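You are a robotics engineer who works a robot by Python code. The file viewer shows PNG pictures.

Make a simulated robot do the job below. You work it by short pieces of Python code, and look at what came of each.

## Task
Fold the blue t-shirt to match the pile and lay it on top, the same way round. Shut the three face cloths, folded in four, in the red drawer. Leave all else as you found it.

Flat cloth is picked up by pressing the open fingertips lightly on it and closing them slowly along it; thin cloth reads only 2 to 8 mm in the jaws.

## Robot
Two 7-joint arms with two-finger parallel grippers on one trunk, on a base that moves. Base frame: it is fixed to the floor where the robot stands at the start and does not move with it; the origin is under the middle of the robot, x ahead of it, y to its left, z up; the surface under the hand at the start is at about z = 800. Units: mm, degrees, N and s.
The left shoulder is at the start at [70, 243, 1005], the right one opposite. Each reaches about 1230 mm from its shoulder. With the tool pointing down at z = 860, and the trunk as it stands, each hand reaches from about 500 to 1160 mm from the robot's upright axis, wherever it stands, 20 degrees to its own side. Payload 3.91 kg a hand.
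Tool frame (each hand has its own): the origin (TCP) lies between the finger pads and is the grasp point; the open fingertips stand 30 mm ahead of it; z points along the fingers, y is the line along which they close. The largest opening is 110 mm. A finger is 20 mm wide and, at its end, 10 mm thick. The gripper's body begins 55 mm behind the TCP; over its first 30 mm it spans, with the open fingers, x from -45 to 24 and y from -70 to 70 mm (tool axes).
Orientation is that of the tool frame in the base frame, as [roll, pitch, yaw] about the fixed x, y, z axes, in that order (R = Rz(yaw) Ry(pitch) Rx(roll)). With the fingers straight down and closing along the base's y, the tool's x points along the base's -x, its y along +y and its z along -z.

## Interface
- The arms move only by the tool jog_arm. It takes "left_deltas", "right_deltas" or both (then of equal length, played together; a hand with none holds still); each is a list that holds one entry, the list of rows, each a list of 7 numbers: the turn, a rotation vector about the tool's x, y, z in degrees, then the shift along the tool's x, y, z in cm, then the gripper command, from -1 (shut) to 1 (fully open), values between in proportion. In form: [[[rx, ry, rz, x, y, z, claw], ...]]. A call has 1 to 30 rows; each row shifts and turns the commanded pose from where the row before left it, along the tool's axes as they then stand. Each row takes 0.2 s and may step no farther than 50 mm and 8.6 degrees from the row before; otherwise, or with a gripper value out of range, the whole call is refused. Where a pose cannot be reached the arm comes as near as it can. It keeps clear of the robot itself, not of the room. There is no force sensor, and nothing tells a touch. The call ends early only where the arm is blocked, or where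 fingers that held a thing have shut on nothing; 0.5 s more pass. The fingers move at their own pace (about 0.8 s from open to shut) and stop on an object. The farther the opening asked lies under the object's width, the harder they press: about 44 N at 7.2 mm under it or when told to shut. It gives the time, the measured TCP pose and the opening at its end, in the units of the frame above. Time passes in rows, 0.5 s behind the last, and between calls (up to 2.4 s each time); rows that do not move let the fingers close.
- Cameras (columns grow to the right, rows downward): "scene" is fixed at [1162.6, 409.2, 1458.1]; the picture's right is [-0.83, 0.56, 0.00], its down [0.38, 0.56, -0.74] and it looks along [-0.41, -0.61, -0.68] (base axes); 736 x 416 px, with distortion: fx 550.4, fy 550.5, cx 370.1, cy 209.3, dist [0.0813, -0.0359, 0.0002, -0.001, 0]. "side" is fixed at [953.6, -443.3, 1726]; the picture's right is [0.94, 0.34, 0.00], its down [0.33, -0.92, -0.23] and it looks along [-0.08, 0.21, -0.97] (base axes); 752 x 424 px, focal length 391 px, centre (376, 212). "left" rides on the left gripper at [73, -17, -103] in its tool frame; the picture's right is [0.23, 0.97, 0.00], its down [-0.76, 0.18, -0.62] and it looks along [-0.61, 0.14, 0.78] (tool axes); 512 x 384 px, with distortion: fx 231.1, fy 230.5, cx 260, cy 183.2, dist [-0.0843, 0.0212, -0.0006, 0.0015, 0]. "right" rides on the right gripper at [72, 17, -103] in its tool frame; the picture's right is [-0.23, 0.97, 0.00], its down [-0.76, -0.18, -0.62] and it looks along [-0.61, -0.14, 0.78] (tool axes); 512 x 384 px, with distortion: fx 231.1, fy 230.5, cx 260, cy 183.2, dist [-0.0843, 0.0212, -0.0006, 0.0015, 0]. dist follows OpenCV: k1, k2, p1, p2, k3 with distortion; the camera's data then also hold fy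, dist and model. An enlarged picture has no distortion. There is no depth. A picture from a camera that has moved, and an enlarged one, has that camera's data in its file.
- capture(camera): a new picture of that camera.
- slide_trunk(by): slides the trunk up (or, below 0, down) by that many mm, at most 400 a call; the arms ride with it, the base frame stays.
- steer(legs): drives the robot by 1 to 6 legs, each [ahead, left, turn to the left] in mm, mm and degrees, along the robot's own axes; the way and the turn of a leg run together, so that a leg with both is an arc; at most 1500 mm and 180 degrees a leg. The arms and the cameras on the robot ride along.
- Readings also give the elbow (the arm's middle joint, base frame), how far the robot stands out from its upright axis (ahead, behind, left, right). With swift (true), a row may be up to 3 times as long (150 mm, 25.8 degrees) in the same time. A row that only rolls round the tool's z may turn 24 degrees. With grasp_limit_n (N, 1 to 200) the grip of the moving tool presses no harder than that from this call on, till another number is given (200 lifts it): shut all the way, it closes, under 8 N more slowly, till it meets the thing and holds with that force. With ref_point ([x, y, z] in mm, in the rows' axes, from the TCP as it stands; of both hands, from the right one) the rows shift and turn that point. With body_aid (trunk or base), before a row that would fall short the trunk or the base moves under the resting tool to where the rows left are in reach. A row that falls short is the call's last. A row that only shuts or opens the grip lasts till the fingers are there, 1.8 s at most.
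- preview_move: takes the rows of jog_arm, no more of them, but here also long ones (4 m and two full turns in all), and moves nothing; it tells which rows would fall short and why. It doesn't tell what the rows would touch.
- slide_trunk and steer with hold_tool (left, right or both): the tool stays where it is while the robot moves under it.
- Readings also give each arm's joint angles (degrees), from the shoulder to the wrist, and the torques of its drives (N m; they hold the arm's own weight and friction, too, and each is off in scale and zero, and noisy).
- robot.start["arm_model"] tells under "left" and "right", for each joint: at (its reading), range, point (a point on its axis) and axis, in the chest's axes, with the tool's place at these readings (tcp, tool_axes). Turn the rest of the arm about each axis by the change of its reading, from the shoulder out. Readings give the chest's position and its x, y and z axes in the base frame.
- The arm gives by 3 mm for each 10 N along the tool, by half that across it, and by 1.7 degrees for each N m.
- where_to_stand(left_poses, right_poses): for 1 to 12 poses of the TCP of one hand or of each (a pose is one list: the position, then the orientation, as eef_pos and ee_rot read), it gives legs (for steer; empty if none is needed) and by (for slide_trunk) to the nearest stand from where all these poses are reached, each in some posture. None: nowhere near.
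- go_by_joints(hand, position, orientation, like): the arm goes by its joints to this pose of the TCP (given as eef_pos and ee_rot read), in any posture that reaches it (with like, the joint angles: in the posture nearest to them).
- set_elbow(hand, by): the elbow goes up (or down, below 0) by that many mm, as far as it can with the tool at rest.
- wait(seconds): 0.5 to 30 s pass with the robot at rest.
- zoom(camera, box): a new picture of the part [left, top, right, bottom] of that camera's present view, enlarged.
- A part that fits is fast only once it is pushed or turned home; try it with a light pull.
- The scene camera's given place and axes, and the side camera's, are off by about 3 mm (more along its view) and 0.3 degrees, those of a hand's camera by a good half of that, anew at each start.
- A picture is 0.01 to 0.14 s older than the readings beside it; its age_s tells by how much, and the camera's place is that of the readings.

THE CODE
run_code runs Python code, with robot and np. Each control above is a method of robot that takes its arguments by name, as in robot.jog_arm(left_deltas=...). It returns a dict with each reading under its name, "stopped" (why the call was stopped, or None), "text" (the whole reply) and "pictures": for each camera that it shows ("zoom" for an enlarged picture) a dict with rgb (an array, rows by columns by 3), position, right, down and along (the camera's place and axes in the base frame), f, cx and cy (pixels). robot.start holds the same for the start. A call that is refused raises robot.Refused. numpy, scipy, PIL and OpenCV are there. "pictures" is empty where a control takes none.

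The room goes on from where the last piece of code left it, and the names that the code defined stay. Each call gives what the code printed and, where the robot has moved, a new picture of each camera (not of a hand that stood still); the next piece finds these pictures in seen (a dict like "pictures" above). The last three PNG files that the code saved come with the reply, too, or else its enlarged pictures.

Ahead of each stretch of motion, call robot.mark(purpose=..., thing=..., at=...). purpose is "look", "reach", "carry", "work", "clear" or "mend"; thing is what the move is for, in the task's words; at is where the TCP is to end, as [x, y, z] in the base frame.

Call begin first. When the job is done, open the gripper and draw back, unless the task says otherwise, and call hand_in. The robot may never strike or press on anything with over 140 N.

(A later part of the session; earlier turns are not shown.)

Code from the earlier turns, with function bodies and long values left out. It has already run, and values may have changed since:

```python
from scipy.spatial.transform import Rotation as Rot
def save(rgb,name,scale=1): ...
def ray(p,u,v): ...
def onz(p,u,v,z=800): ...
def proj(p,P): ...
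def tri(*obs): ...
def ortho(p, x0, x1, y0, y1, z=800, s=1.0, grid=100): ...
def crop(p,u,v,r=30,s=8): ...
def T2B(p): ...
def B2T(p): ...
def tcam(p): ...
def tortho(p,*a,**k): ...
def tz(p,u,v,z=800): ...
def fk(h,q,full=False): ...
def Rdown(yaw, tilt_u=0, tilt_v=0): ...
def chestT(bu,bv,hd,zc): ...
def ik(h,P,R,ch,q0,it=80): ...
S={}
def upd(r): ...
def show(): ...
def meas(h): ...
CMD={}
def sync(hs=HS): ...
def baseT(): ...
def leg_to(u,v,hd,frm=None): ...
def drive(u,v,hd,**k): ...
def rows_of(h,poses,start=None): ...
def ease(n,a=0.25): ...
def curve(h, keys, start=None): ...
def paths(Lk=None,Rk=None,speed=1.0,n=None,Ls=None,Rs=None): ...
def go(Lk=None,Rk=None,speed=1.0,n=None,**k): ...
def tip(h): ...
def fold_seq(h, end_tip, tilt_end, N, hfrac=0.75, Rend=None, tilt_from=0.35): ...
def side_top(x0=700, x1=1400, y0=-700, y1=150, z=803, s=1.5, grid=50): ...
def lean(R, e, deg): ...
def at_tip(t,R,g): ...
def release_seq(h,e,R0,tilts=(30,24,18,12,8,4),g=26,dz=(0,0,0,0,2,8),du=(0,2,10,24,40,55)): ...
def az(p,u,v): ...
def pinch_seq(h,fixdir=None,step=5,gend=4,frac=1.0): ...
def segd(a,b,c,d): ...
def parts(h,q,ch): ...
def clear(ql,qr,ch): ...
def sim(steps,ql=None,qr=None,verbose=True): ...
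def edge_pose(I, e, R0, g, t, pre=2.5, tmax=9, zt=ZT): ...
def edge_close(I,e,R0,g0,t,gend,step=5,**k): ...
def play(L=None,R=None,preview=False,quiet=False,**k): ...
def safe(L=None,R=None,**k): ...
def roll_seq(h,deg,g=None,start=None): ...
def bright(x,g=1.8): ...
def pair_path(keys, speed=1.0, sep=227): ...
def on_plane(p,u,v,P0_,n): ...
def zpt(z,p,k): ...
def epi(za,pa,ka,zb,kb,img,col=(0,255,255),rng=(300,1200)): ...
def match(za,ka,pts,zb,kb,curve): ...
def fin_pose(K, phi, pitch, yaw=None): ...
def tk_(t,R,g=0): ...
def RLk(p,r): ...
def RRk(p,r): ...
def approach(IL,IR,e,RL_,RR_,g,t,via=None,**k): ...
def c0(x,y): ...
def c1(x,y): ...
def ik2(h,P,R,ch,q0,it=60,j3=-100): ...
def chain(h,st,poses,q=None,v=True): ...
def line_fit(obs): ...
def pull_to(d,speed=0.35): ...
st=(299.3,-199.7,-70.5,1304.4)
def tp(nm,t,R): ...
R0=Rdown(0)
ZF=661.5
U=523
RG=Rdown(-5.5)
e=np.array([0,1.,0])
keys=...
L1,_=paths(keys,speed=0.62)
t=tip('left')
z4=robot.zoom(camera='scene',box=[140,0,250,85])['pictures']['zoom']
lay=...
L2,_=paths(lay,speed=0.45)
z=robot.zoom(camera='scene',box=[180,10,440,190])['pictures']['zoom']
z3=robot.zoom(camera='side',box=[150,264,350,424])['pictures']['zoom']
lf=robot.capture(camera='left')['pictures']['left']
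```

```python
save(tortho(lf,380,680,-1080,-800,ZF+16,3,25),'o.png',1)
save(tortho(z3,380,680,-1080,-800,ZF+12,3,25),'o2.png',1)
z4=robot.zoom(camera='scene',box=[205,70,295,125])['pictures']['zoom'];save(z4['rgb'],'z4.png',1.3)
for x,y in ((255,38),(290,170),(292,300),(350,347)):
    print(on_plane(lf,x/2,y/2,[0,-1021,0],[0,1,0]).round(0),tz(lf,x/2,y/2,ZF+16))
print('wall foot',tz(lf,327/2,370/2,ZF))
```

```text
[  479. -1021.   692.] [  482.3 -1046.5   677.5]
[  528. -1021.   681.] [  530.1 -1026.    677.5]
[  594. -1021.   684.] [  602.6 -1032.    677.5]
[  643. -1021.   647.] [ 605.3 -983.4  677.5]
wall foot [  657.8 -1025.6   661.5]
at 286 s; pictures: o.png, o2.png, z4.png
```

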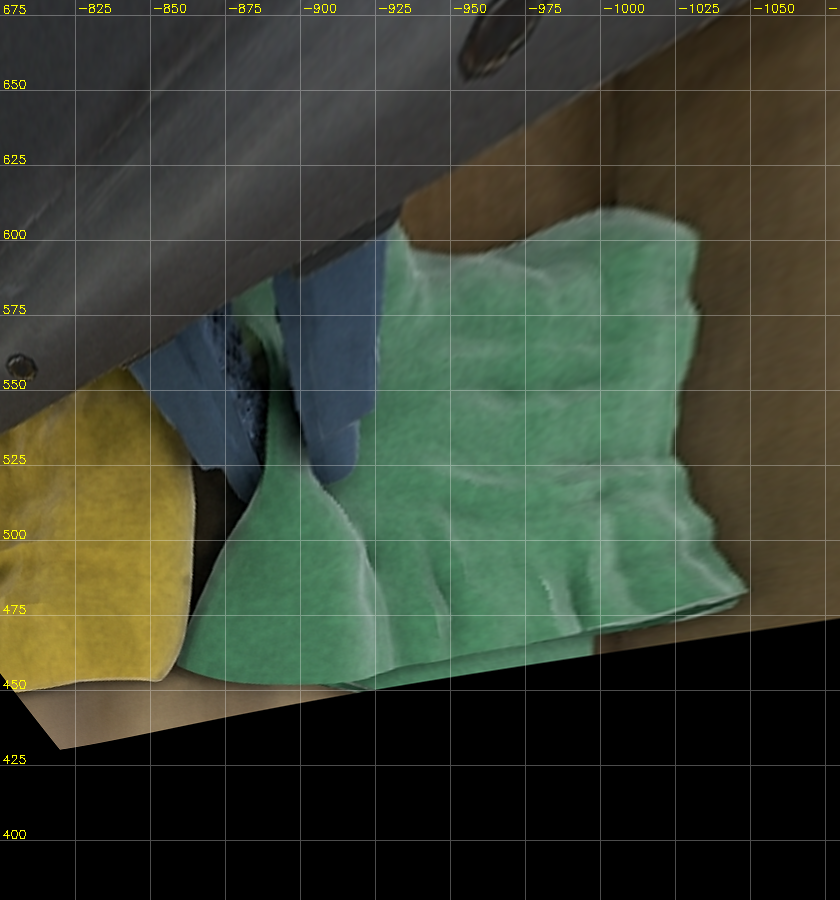

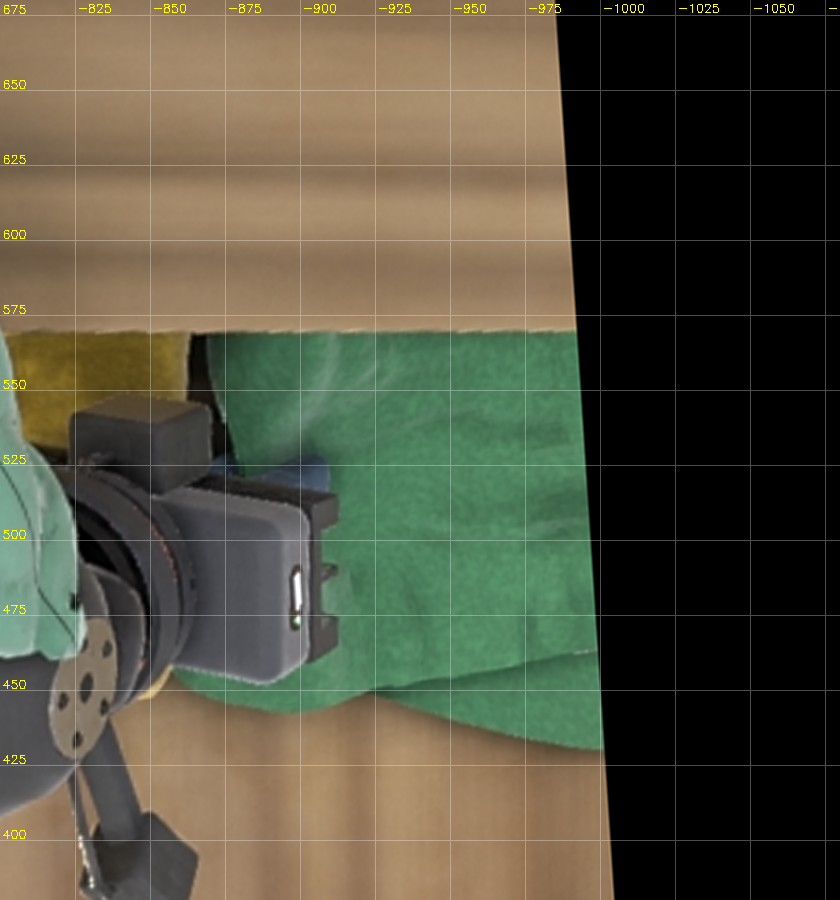

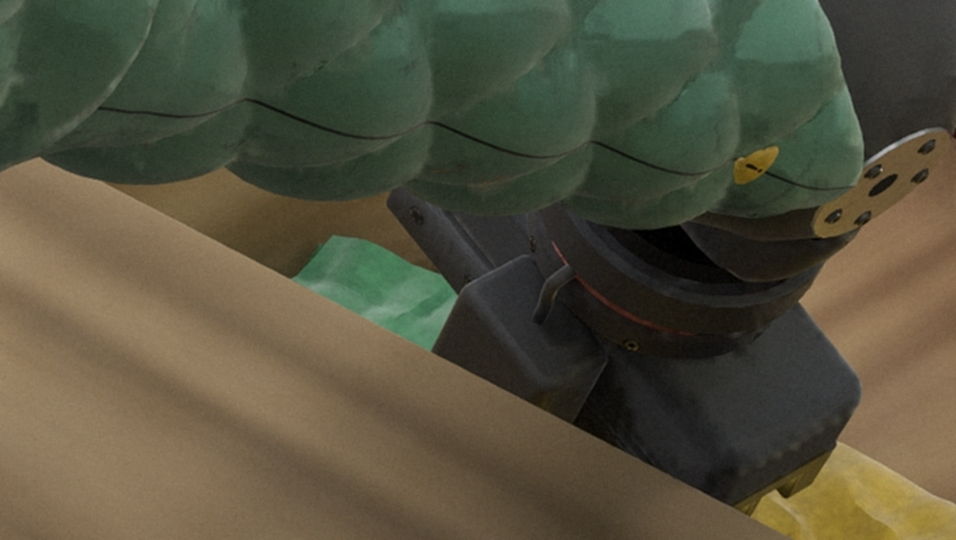

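```python
t0=tip('left');R35=lean(R0,e,35)
robot.mark(purpose='clear',thing='green face cloth',at=T2B([490,-835,865]).tolist())
op=[at_tip(t0+[0,-2,1],R35,30)]
L,_=paths([at_tip(t0+e*15+[0,0,17],R35,32),at_tip(t0+e*36+[0,0,48],lean(R0,e,30),36),at_tip([U-10,-848,785],lean(R0,e,18),48),at_tip([U-25,-835,835],lean(R0,e,10),56)],speed=0.55,Ls=op[-1])
safe(op+L)
z=robot.zoom(camera='scene',box=[180,10,440,190])['pictures']['zoom'];save(z['rgb'],'z.png',1.5)
z3=robot.zoom(camera='side',box=[150,264,350,424])['pictures']['zoom'];save(z3['rgb'],'z3.png',1.5)
lf=robot.capture(camera='left')['pictures']['left']
save(tortho(lf,380,680,-1060,-660,ZF+20,2.5,50),'o.png',1)
```

```text
9 rows: every row is in reach
left T [ 498.4 -829.5  863.7] rot [-170.3, 0.1, -164.1] gap 54.2 elbowT [ 900.  -598.2 1286. ] q [89.6, 24.5, -118.3, 110.7, -112.3, 60.7, -15.3]
right T [ 231.8 -834.9  698. ] rot [139.7, 0.4, 106.4] gap 11.8 elbowT [-210.4 -791.7 1234. ] q [82.2, 55.6, -138.6, 109.4, -124.0, 1.5, -88.3]
base T [ 299.2 -199.7] -70.5 chest z 1305.5 stopped None t 288.9
left meas-cmd [ 0.4  0.3 -0.8] [ 0.3 -0.1 -0.1] tq [31.66, -0.3, 15.2, 2.07, -0.01, -0.16, -0.29]
at 289 s; pictures: scene, left, side, z.png, z3.png, o.png
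```

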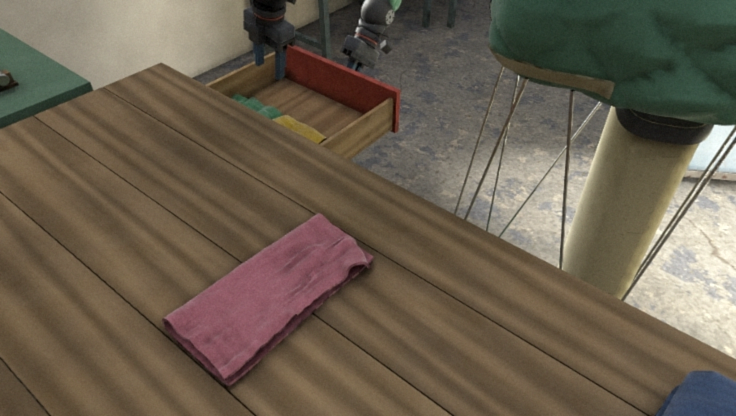

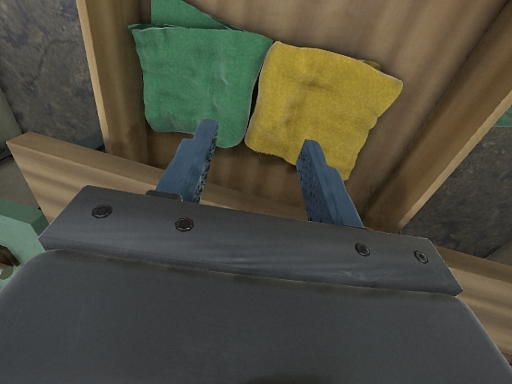

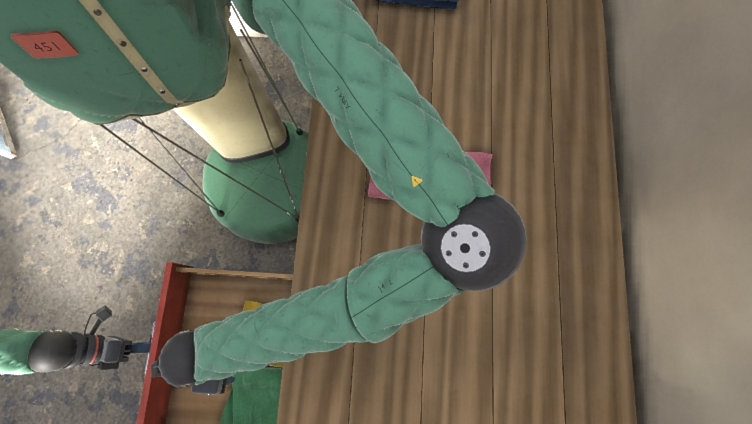

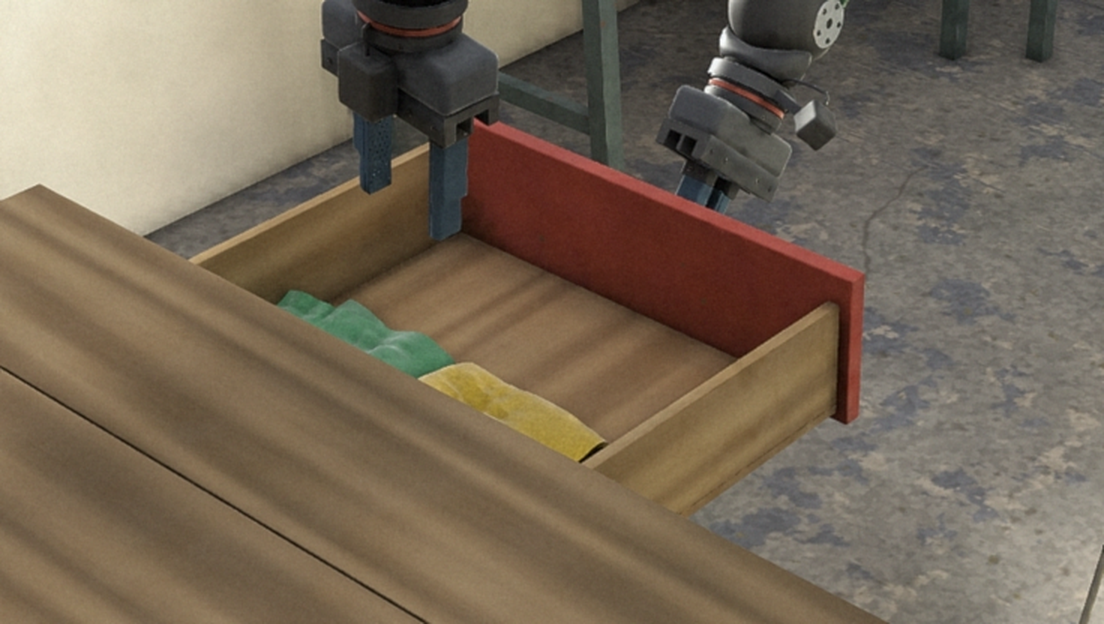

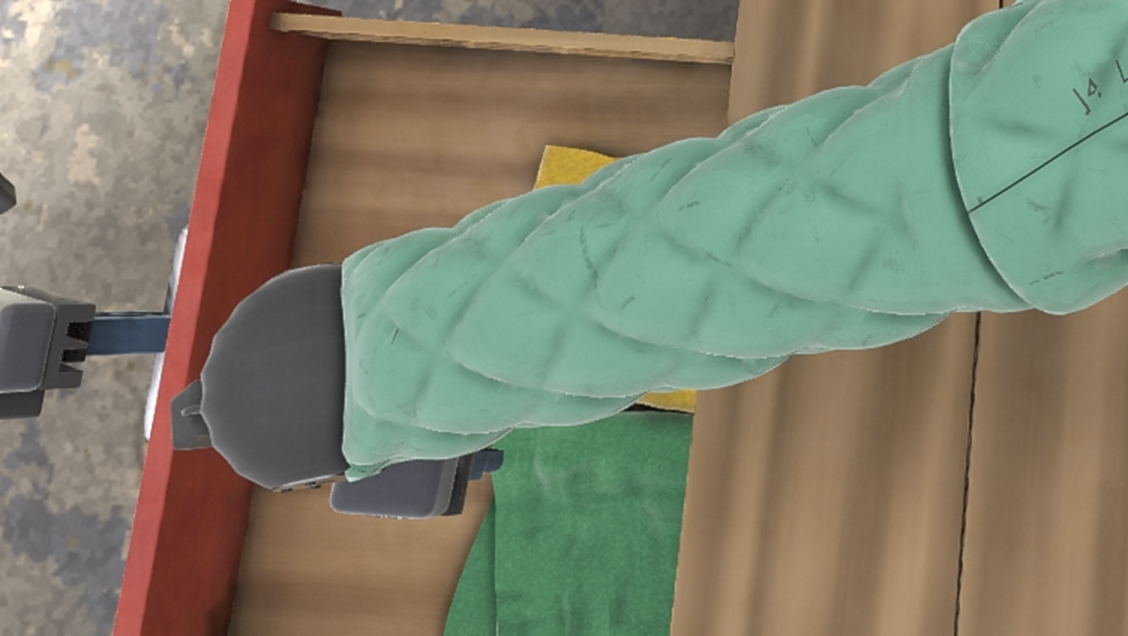

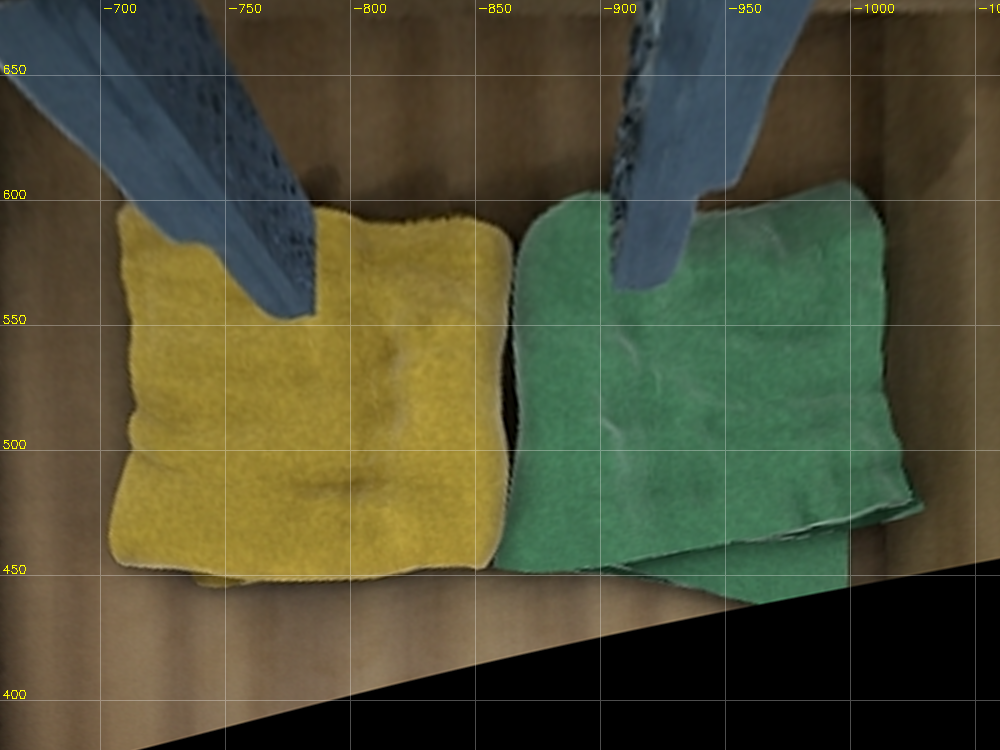

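```python
def Rz(a): return Rot.from_euler('z',a,degrees=True).as_matrix()
Rb=lean(Rdown(0),[1,0,0],12)
def camclr(P,R):
    c=P+R@np.array([80,-19,-112]);du=max(c[0]-301,283-c[0],0);dz=max(c[2]-768,0);return np.hypot(du,dz)-22
e=np.array([0,-1.,0]);UF=376
for yw in (90,-90):
    print('yaw',yw)
    Rp=Rz(yw)@Rb
    ks=[at_tip([700,-650,900],Rz(yw*0.45)@Rb,70),at_tip([910,-376,875],Rp,80),at_tip([910,-376,805],Rp,80),at_tip([905,-380,925],Rp,0),at_tip([870,-410,955],Rz(yw*0.95)@Rb,0),at_tip([650,-540,955],Rz(yw*0.5)@Rb,0),at_tip([470,-580,935],Rz(yw*0.1)@Rb,0),at_tip([UF+10,-575,880],Rb,0),at_tip([UF,-590,830],Rb,0),at_tip([UF,-660,812],lean(Rb,e,10),0),at_tip([UF,-730,740],lean(Rb,e,24),0),at_tip([UF,-800,682],lean(Rb,e,37),0)]
    chain('left',st,[(str(i),k[0],k[1]) for i,k in enumerate(ks)])
print([round(camclr(k[0],k[1])) for k in ks[-5:]])
print({k:v for k,v in S.items() if 'stand' in k or 'out' in k or 'chest' in k})
sc=robot.zoom(camera='scene',box=[140,195,400,400])['pictures']['zoom']
save(tortho(sc,720,1100,-490,-260,809,2.5,50),'o.png',1)
```

```text
yaw 90
  left 0      err 0 margin 14 [  77.   64. -100.  130. -109.   65.   -0.] [1080. -278. 1236.]
  left 1      err 0 margin 6 [  63.  105. -100.  138. -120.   49.   22.] [1018.   85. 1348.]
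  left 2      err 0 margin 11 [  53.  100. -100.  133. -129.   43.   29.] [1043.   39. 1331.]
  left 3      err 0 margin 3 [  70.  108. -100.  141. -114.   56.   19.] [1001.  112. 1345.]
  left 4      err 24 margin -22 [  76.  105. -100.  142. -111.   62.   19.] [1016.   91. 1324.]
  left 5      err 51 margin -49 [  78.   70. -100.  142. -113.   70.   15.] [1088. -223. 1252.]
  left 6      err 0 margin 3 [  76.   42. -100.  141. -111.   74.    1.] [1002. -465. 1197.]
  left 7      err 0 margin 8 [  68.   31. -101.  136. -118.   77.   -2.] [ 929. -526. 1121.]
  left 8      err 0 margin 13 [  63.   30. -101.  131. -122.   77.   -5.] [ 916. -515. 1078.]
  left 9      err 0 margin 26 [  67.   26. -100.  118. -105.   74.  -15.] [ 894. -550. 1099.]
  left 10     err 0 margin 38 [  65.   19. -100.   97.  -90.   77.  -30.] [ 841. -580. 1074.]
  left 11     err 0 margin 30 [  62.   10. -100.   73.  -78.   85.  -43.] [ 759. -613. 1046.]
yaw -90
  left 0      err 0 margin 21 [  79.   58. -100.  123.  -94.   76.  -86.] [1069. -327. 1237.]
  left 1      err 0 margin 11 [  69.   95. -100.  133. -107.   78. -158.] [1057.    8. 1302.]
  left 2      err 0 margin 15 [  61.   91. -100.  129. -112.   71. -156.] [1068.  -26. 1283.]
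  left 3      err 0 margin 8 [  75.   97. -100.  136. -103.   83. -159.] [1050.   24. 1305.]
  left 4      err 0 margin 6 [  80.   93. -100.  138.  -99.   87. -149.] [1063.  -10. 1296.]
  left 5      err 0 margin 4 [  81.   64. -100.  140.  -95.   79.  -79.] [1081. -281. 1253.]
  left 6      err 0 margin 5 [  77.   41. -100.  139. -107.   74.  -19.] [ 999. -470. 1199.]
  left 7      err 0 margin 8 [  68.   31. -100.  136. -118.   77.   -2.] [ 929. -525. 1120.]
  left 8      err 0 margin 13 [  63.   30. -101.  131. -122.   77.   -5.] [ 916. -515. 1078.]
  left 9      err 0 margin 26 [  67.   26. -100.  118. -105.   74.  -15.] [ 894. -550. 1099.]
  left 10     err 0 margin 38 [  65.   19. -100.   97.  -90.   77.  -30.] [ 841. -580. 1074.]
  left 11     err 0 margin 30 [  62.   10. -100.   73.  -78.   85.  -43.] [ 759. -613. 1046.]
[248, 197, 174, 88, 16]
{'stands out': [710.0, 270.0, 520.0, 780.0], 'chest position': [345.6, -122.3, 1305.5], 'chest axes': [[0.5794, -0.815, -0.0093], [0.815, 0.5794, 0.002], [0.0038, -0.0087, 1.0]], "left joints allow a turn about the tool's z of": [160.0, -240.0], "right joints allow a turn about the tool's z of": [360.0, -120.0]}
at 289 s; pictures: o.png
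```

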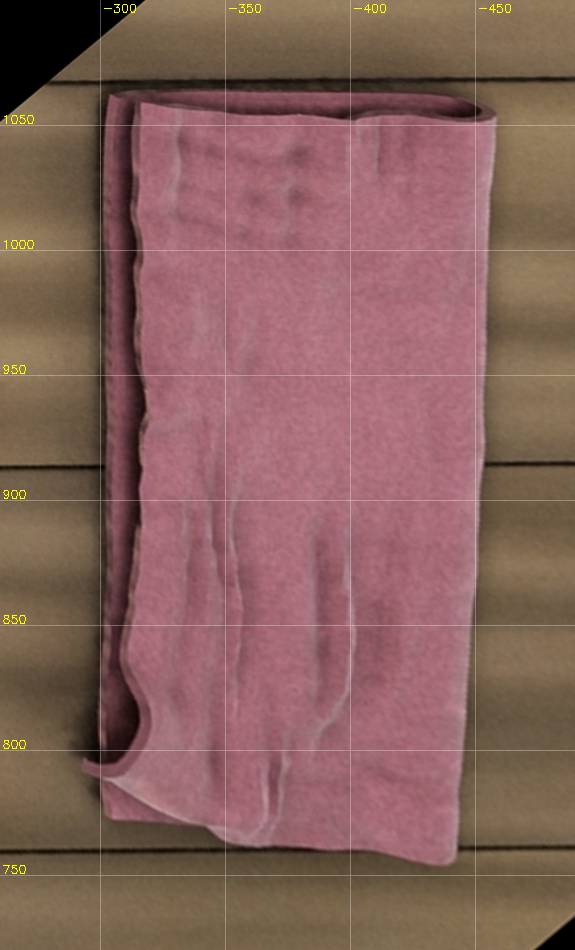

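```python
Rp=Rz(-91.5)@Rb
keys=[at_tip([545,-775,880],Rz(-10)@lean(Rdown(0),[1,0,0],3),62),at_tip([740,-600,900],Rz(-50)@lean(Rdown(0),[1,0,0],8),75),at_tip([880,-420,893],Rz(-84)@Rb,80),at_tip([910,-372,872],Rp,80)]
robot.mark(purpose='reach',thing='pink face cloth',at=T2B([910,-384,835]).tolist())
L,_=paths(keys,speed=0.9)
chain('left',st,[(str(i),k[0],k[1]) for i,k in enumerate(keys)])
safe(L)
lf=robot.capture(camera='left')['pictures']['left']
save(tortho(lf,720,1100,-490,-260,809,2.5,50),'o.png',1)
```

```text
left 0      err 0 margin 30 [  79.   36. -100.  114. -104.   76.  -39.] [ 969. -515. 1207.]
  left 1      err 0 margin 16 [  78.   65. -100.  128. -100.   78.  -96.] [1083. -262. 1243.]
  left 2      err 0 margin 10 [  73.   90. -100.  134. -103.   81. -148.] [1071.  -36. 1287.]
  left 3      err 0 margin 10 [  68.   95. -100.  134. -107.   77. -160.] [1056.   10. 1303.]
16 rows: every row is in reach
left T [ 911.1 -378.1  901. ] rot [-180.0, -12.1, 104.4] gap 79.4 elbowT [1046.4   28.7 1283. ] q [93.4, 97.3, -123.8, 134.2, -108.7, 80.2, -160.8]
right T [ 231.9 -834.9  698. ] rot [140.0, 0.4, 106.3] gap 11.8 elbowT [-205.2 -795.3 1236. ] q [82.9, 54.9, -139.7, 108.9, -123.2, 0.8, -88.4]
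base T [ 299.2 -199.7] -70.5 chest z 1304.7 stopped None t 293.1
left meas-cmd [ 1.2  0.2 -0.3] [ 0.1 -0.  -0.1] tq [4.47, -1.86, 10.07, 6.74, 0.09, 0.34, -0.03]
at 293 s; pictures: scene, left, side, o.png
```

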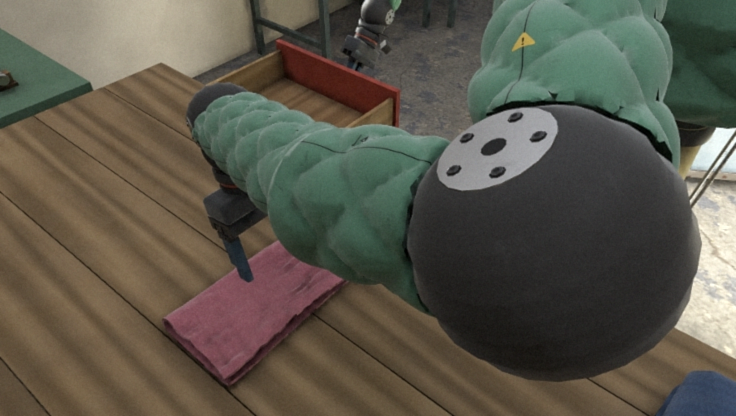

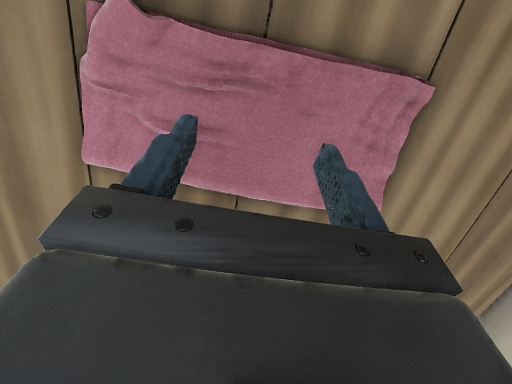

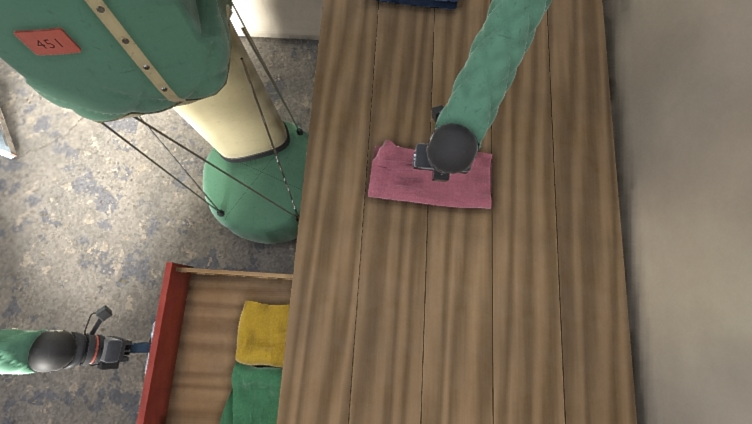

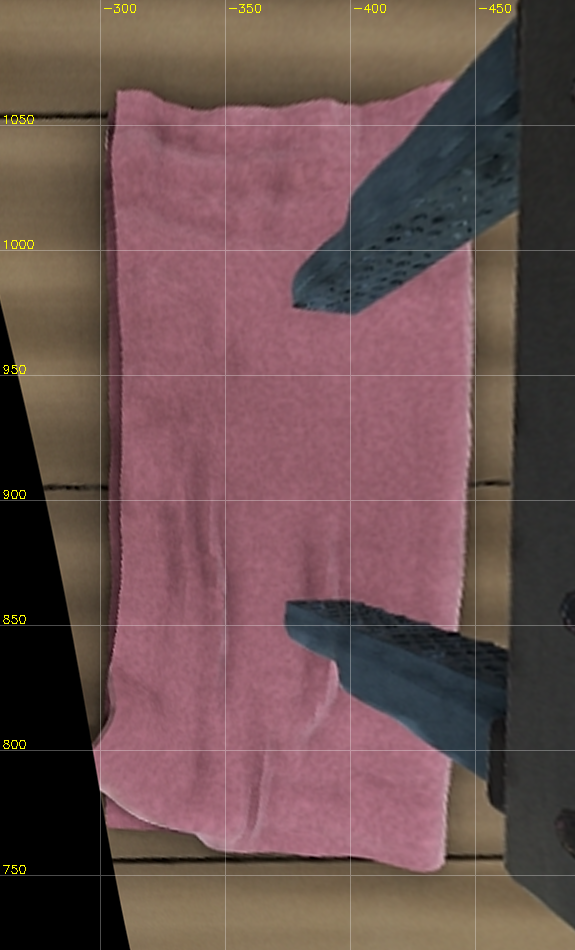

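```python
Rp=Rz(-92.5)@Rb
robot.mark(purpose='reach',thing='pink face cloth',at=T2B([912,-382,836]).tolist())
L,_=paths([at_tip([912,-376,828],Rp,80),at_tip([912,-376,806],Rp,80)],speed=0.45)
play(L,quiet=True);print(meas('left')[0]-CMD['left'][0])
L=pinch_seq('left',step=7,gend=10)
play(L)
z=robot.zoom(camera='scene',box=[140,215,400,400])['pictures']['zoom'];save(z['rgb'],'z.png',1.5)
```

```text
[ 1.  -0.3  1.2]
left T [ 912.1 -383.3  836.7] rot [179.8, -12.1, 103.3] gap 9.3 elbowT [1064.  -19. 1285.] q [84.0, 91.6, -123.3, 129.7, -112.9, 71.8, -158.6]
right T [ 231.9 -834.8  697.9] rot [140.0, 0.4, 106.3] gap 11.8 elbowT [-205.2 -795.3 1236. ] q [82.7, 54.9, -139.6, 108.8, -123.2, 0.7, -88.4]
base T [ 299.2 -199.7] -70.5 chest z 1305.8 stopped None t 298.6
left meas-cmd [ 0.4 -1.   1.4] [ 0.1 -0.2 -0.2] tq [6.39, 3.66, 8.29, 5.35, 0.18, -0.62, -0.31]
at 299 s; pictures: scene, left, side, z.png
```

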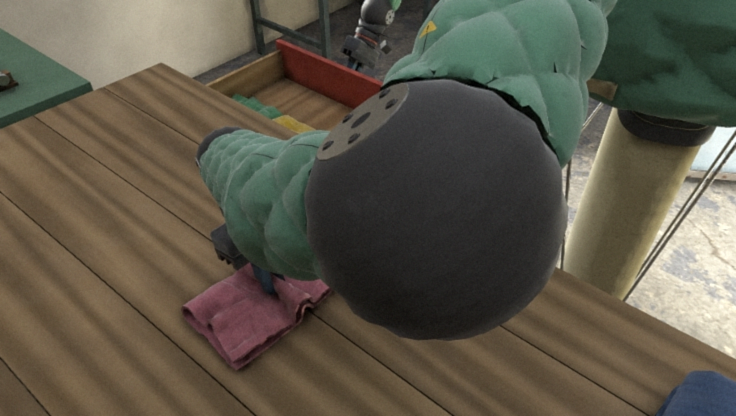

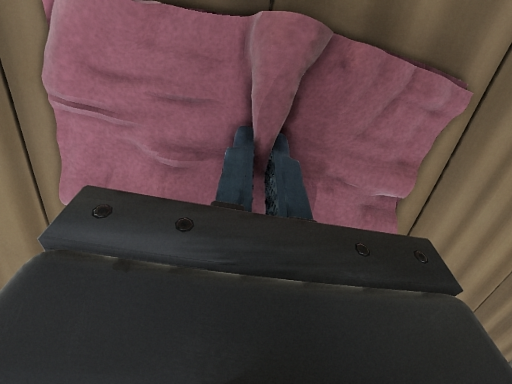

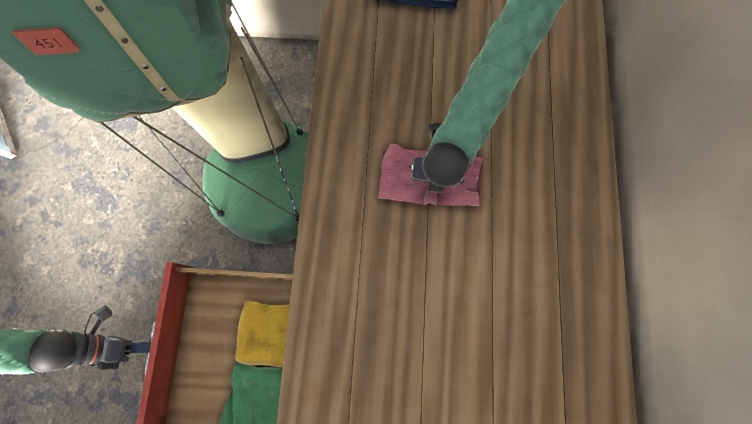

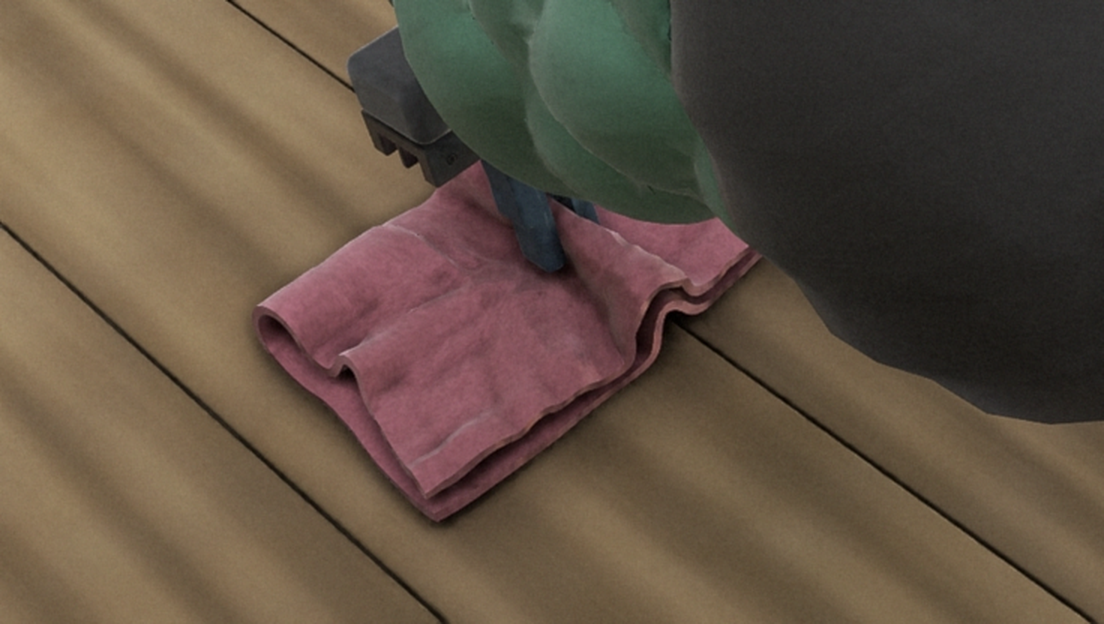

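```python
keys=[at_tip([912,-376,870],Rp,0),at_tip([908,-382,925],Rp,0),at_tip([872,-425,955],Rz(-86)@Rb,0),at_tip([680,-575,955],Rz(-48)@Rb,0),at_tip([490,-605,945],Rz(-10)@Rb,0),at_tip([395,-592,905],Rb,0)]
chain('left',st,[(str(i),k[0],k[1]) for i,k in enumerate(keys)])
L1,_=paths(keys,speed=0.62);print(len(L1))
robot.mark(purpose='carry',thing='pink face cloth',at=T2B([382,-830,705]).tolist())
safe(L1)
z=robot.zoom(camera='scene',box=[260,0,500,190])['pictures']['zoom'];save(z['rgb'],'z.png',1.5)
```

```text
left 0      err 0 margin 11 [  68.   95. -100.  133. -108.   77. -160.] [1057.    5. 1301.]
  left 1      err 0 margin 8 [  75.   97. -100.  136. -103.   83. -161.] [1051.   22. 1305.]
  left 2      err 0 margin 7 [  80.   91. -100.  137.  -98.   87. -149.] [1068.  -25. 1294.]
  left 3      err 0 margin 10 [  82.   63. -100.  134.  -92.   80.  -87.] [1081. -284. 1260.]
  left 4      err 0 margin 7 [  79.   43. -100.  137. -103.   73.  -25.] [1008. -462. 1221.]
  left 5      err 0 margin 8 [  73.   31. -101.  136. -113.   76.   -3.] [ 937. -535. 1156.]
27
27 rows: every row is in reach
left T [ 402.3 -591.3  933.5] rot [179.9, -12.0, -164.1] gap 8.1 elbowT [ 934.1 -551.8 1201. ] q [78.6, 30.3, -106.2, 137.3, -113.5, 70.9, 0.4]
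right T [ 231.8 -834.6  697.8] rot [139.7, 0.3, 106.3] gap 11.8 elbowT [-208.4 -792.2 1234. ] q [82.2, 55.4, -138.8, 109.2, -123.5, 1.3, -88.7]
base T [ 299.2 -199.7] -70.5 chest z 1305.7 stopped None t 305.2
left meas-cmd [ 1.1  0.7 -0.8] [ 0.1 -0.  -0.1] tq [25.67, -0.71, 11.06, 8.31, 0.27, -0.48, -0.36]
at 306 s; pictures: scene, left, side, z.png
```

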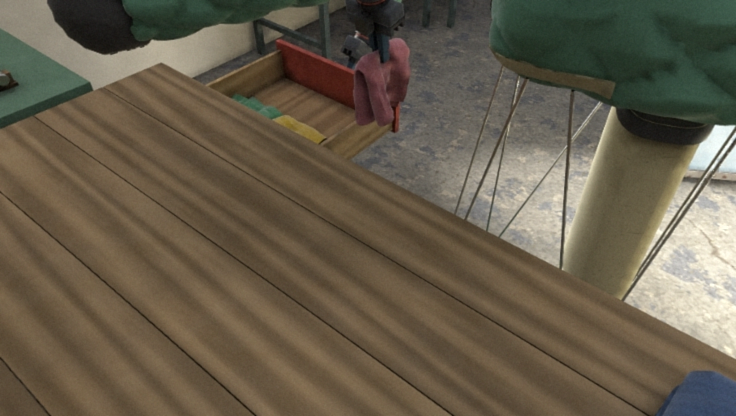

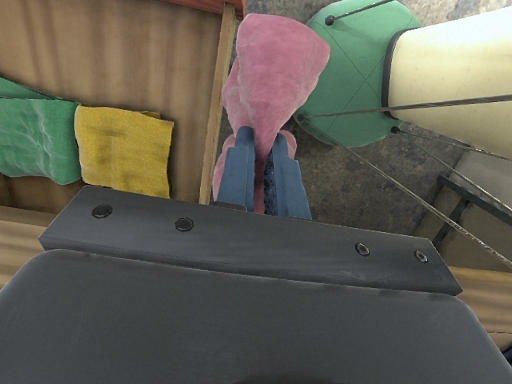

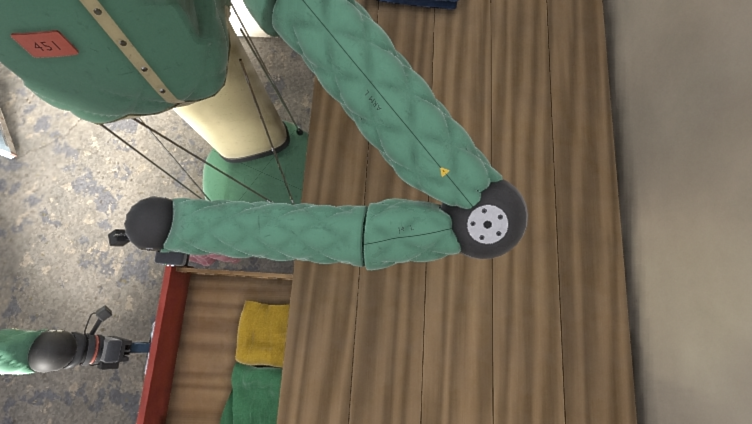

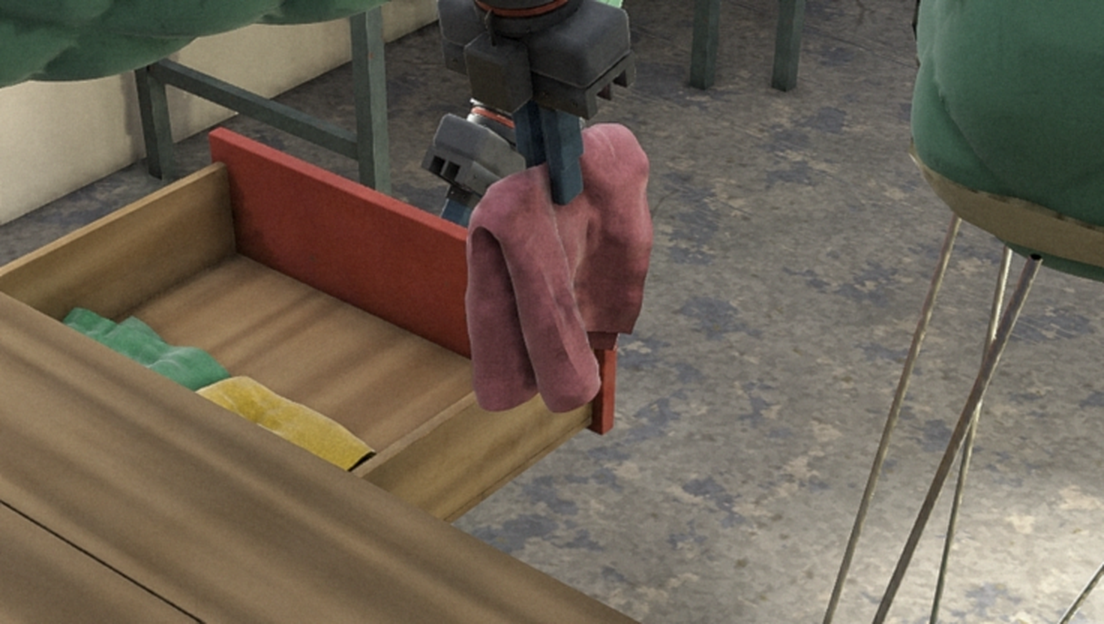

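```python
e=np.array([0,-1.,0])
lay=[at_tip([388,-586,858],Rb,0),at_tip([386,-612,828],lean(Rb,e,3),0),at_tip([384,-662,812],lean(Rb,e,10),0),at_tip([381,-712,768],lean(Rb,e,20),0),at_tip([379,-765,712],lean(Rb,e,30),0),at_tip([377,-815,ZF+22],lean(Rb,e,37),0)]
L2,_=paths(lay,speed=0.45)
print([round(camclr(k[0],k[1])) for k in L2])
robot.mark(purpose='carry',thing='pink face cloth',at=T2B(lay[-1][0]).tolist())
safe(L2)
z=robot.zoom(camera='scene',box=[180,10,440,190])['pictures']['zoom'];save(z['rgb'],'z.png',1.5)
z3=robot.zoom(camera='side',box=[150,264,350,424])['pictures']['zoom'];save(z3['rgb'],'z3.png',1.5)
lf=robot.capture(camera='left')['pictures']['left'];save(lf['rgb'],'lf.png',2)
```

```text
[265, 248, 228, 209, 194, 186, 179, 168, 151, 133, 115, 96, 77, 59, 43, 30, 21, 17]
18 rows: every row is in reach
left T [ 383.9 -831.8  706.3] rot [142.8, -9.5, -156.9] gap 8.1 elbowT [ 759.1 -628.6 1074. ] q [65.6, 9.2, -104.7, 73.5, -73.6, 81.9, -44.2]
right T [ 231.7 -834.7  697.9] rot [139.7, 0.3, 106.4] gap 11.8 elbowT [-210.4 -791.7 1234. ] q [82.3, 55.6, -138.5, 109.5, -123.6, 1.6, -88.8]
base T [ 299.3 -199.7] -70.5 chest z 1304.5 stopped None t 309.6
left meas-cmd [ 0.6  0.8 -0.6] [-0.4 -0.1 -0.1] tq [34.17, -2.82, 13.16, 5.73, 0.76, 0.02, -0.4]
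at 310 s; pictures: scene, left, side, z.png, z3.png, lf.png
```

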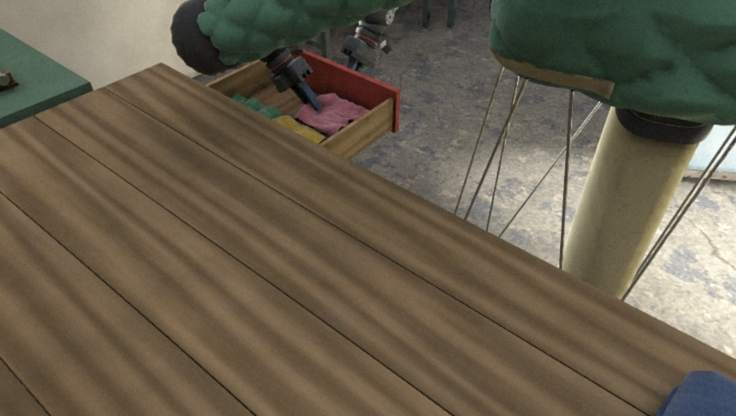

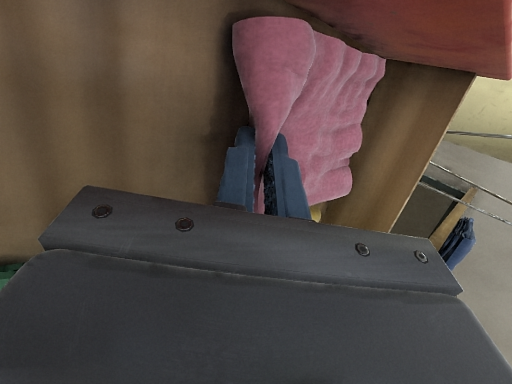

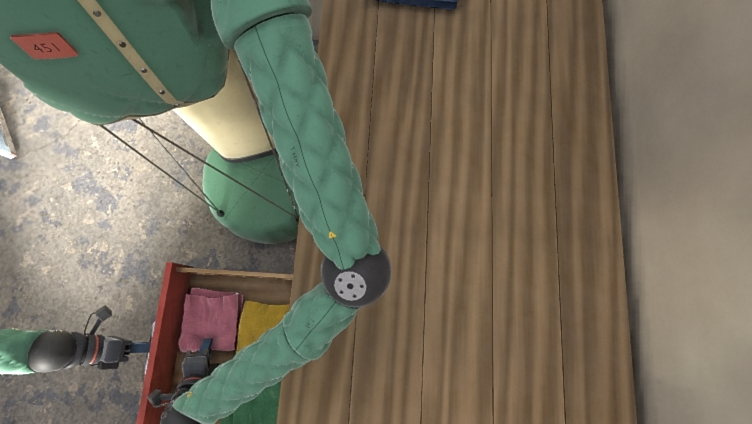

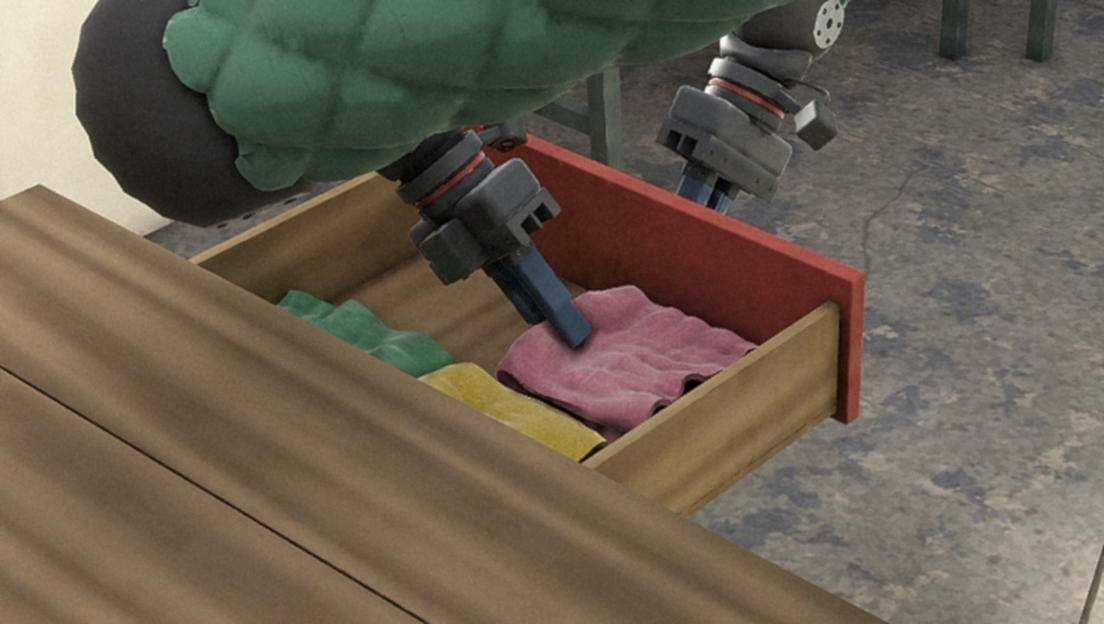

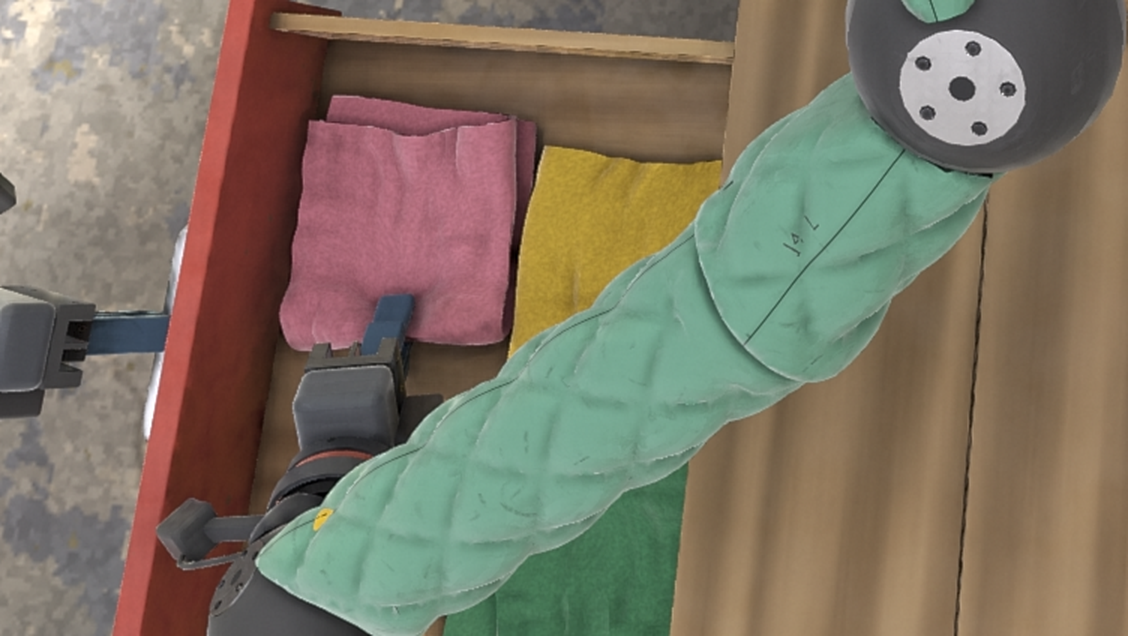

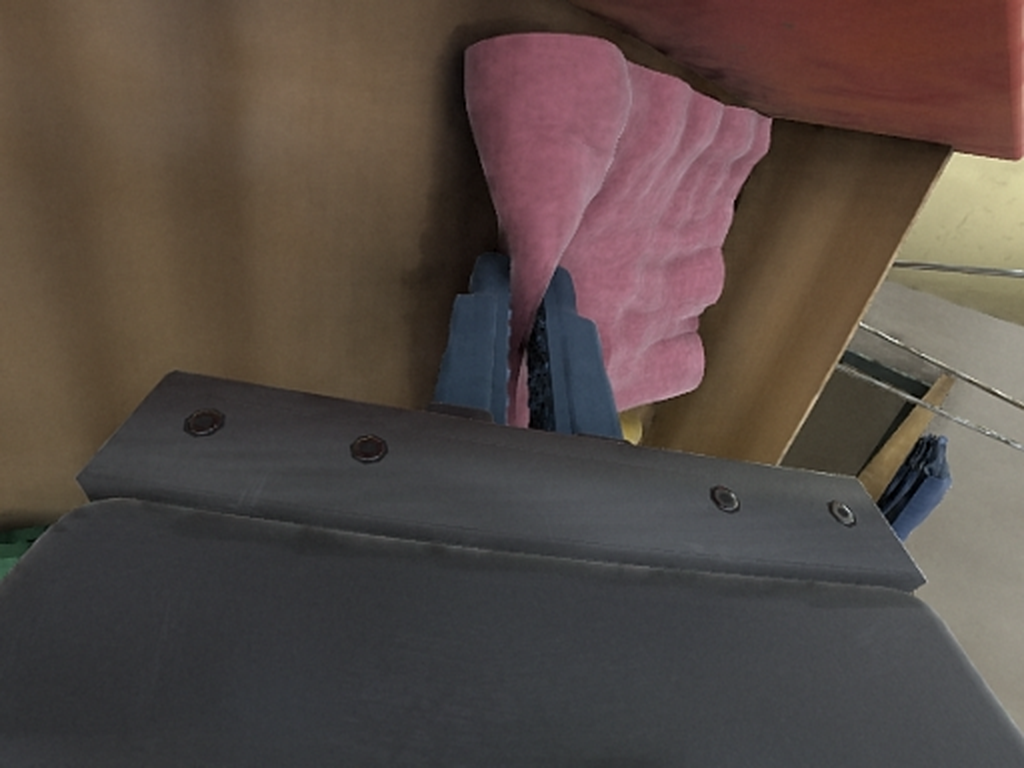

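```python
t0=tip('left');R37=lean(Rb,e,37)
robot.mark(purpose='clear',thing='pink face cloth',at=T2B([450,-850,950]).tolist())
op=[at_tip(t0+[0,0,1],R37,31)]
L,_=paths([at_tip(t0+e*21+[2,0,16],R37,33),at_tip(t0+e*46+[6,0,48],lean(Rb,e,31),38),at_tip([395,-870,800],lean(Rb,e,15),52),at_tip([440,-855,915],lean(Rdown(0),[1,0,0],10),70)],speed=0.55,Ls=op[-1])
print([round(camclr(k[0],k[1])) for k in L])
safe(op+L)
z=robot.zoom(camera='scene',box=[200,30,420,170])['pictures']['zoom'];save(z['rgb'],'z.png',1.5)
z3=robot.zoom(camera='side',box=[150,264,350,424])['pictures']['zoom'];save(z3['rgb'],'z3.png',1.5)
lf=robot.capture(camera='left')['pictures']['left']
save(tortho(lf,280,660,-1060,-620,ZF+20,2.3,50),'o.png',1)
```

```text
[22, 35, 63, 91, 118, 146, 173, 200, 228, 258, 280, 290]
13 rows: every row is in reach
left T [ 445.6 -854.5  944.4] rot [-180.0, -9.8, -164.0] gap 70.1 elbowT [ 898.  -597.7 1251. ] q [84.8, 24.6, -102.2, 106.5, -94.7, 68.8, -27.3]
right T [ 231.6 -834.7  697.9] rot [139.7, 0.3, 106.4] gap 11.8 elbowT [-210.4 -791.7 1234. ] q [82.5, 55.6, -138.8, 109.5, -123.5, 1.4, -88.7]
base T [ 299.2 -199.7] -70.5 chest z 1303.9 stopped None t 312.7
left meas-cmd [ 0.4  0.5 -0.1] [-0.  -0.2  0. ] tq [31.55, -1.04, 17.25, 2.12, 0.24, -0.09, -0.28]
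at 313 s; pictures: scene, left, side, z.png, z3.png, o.png
```

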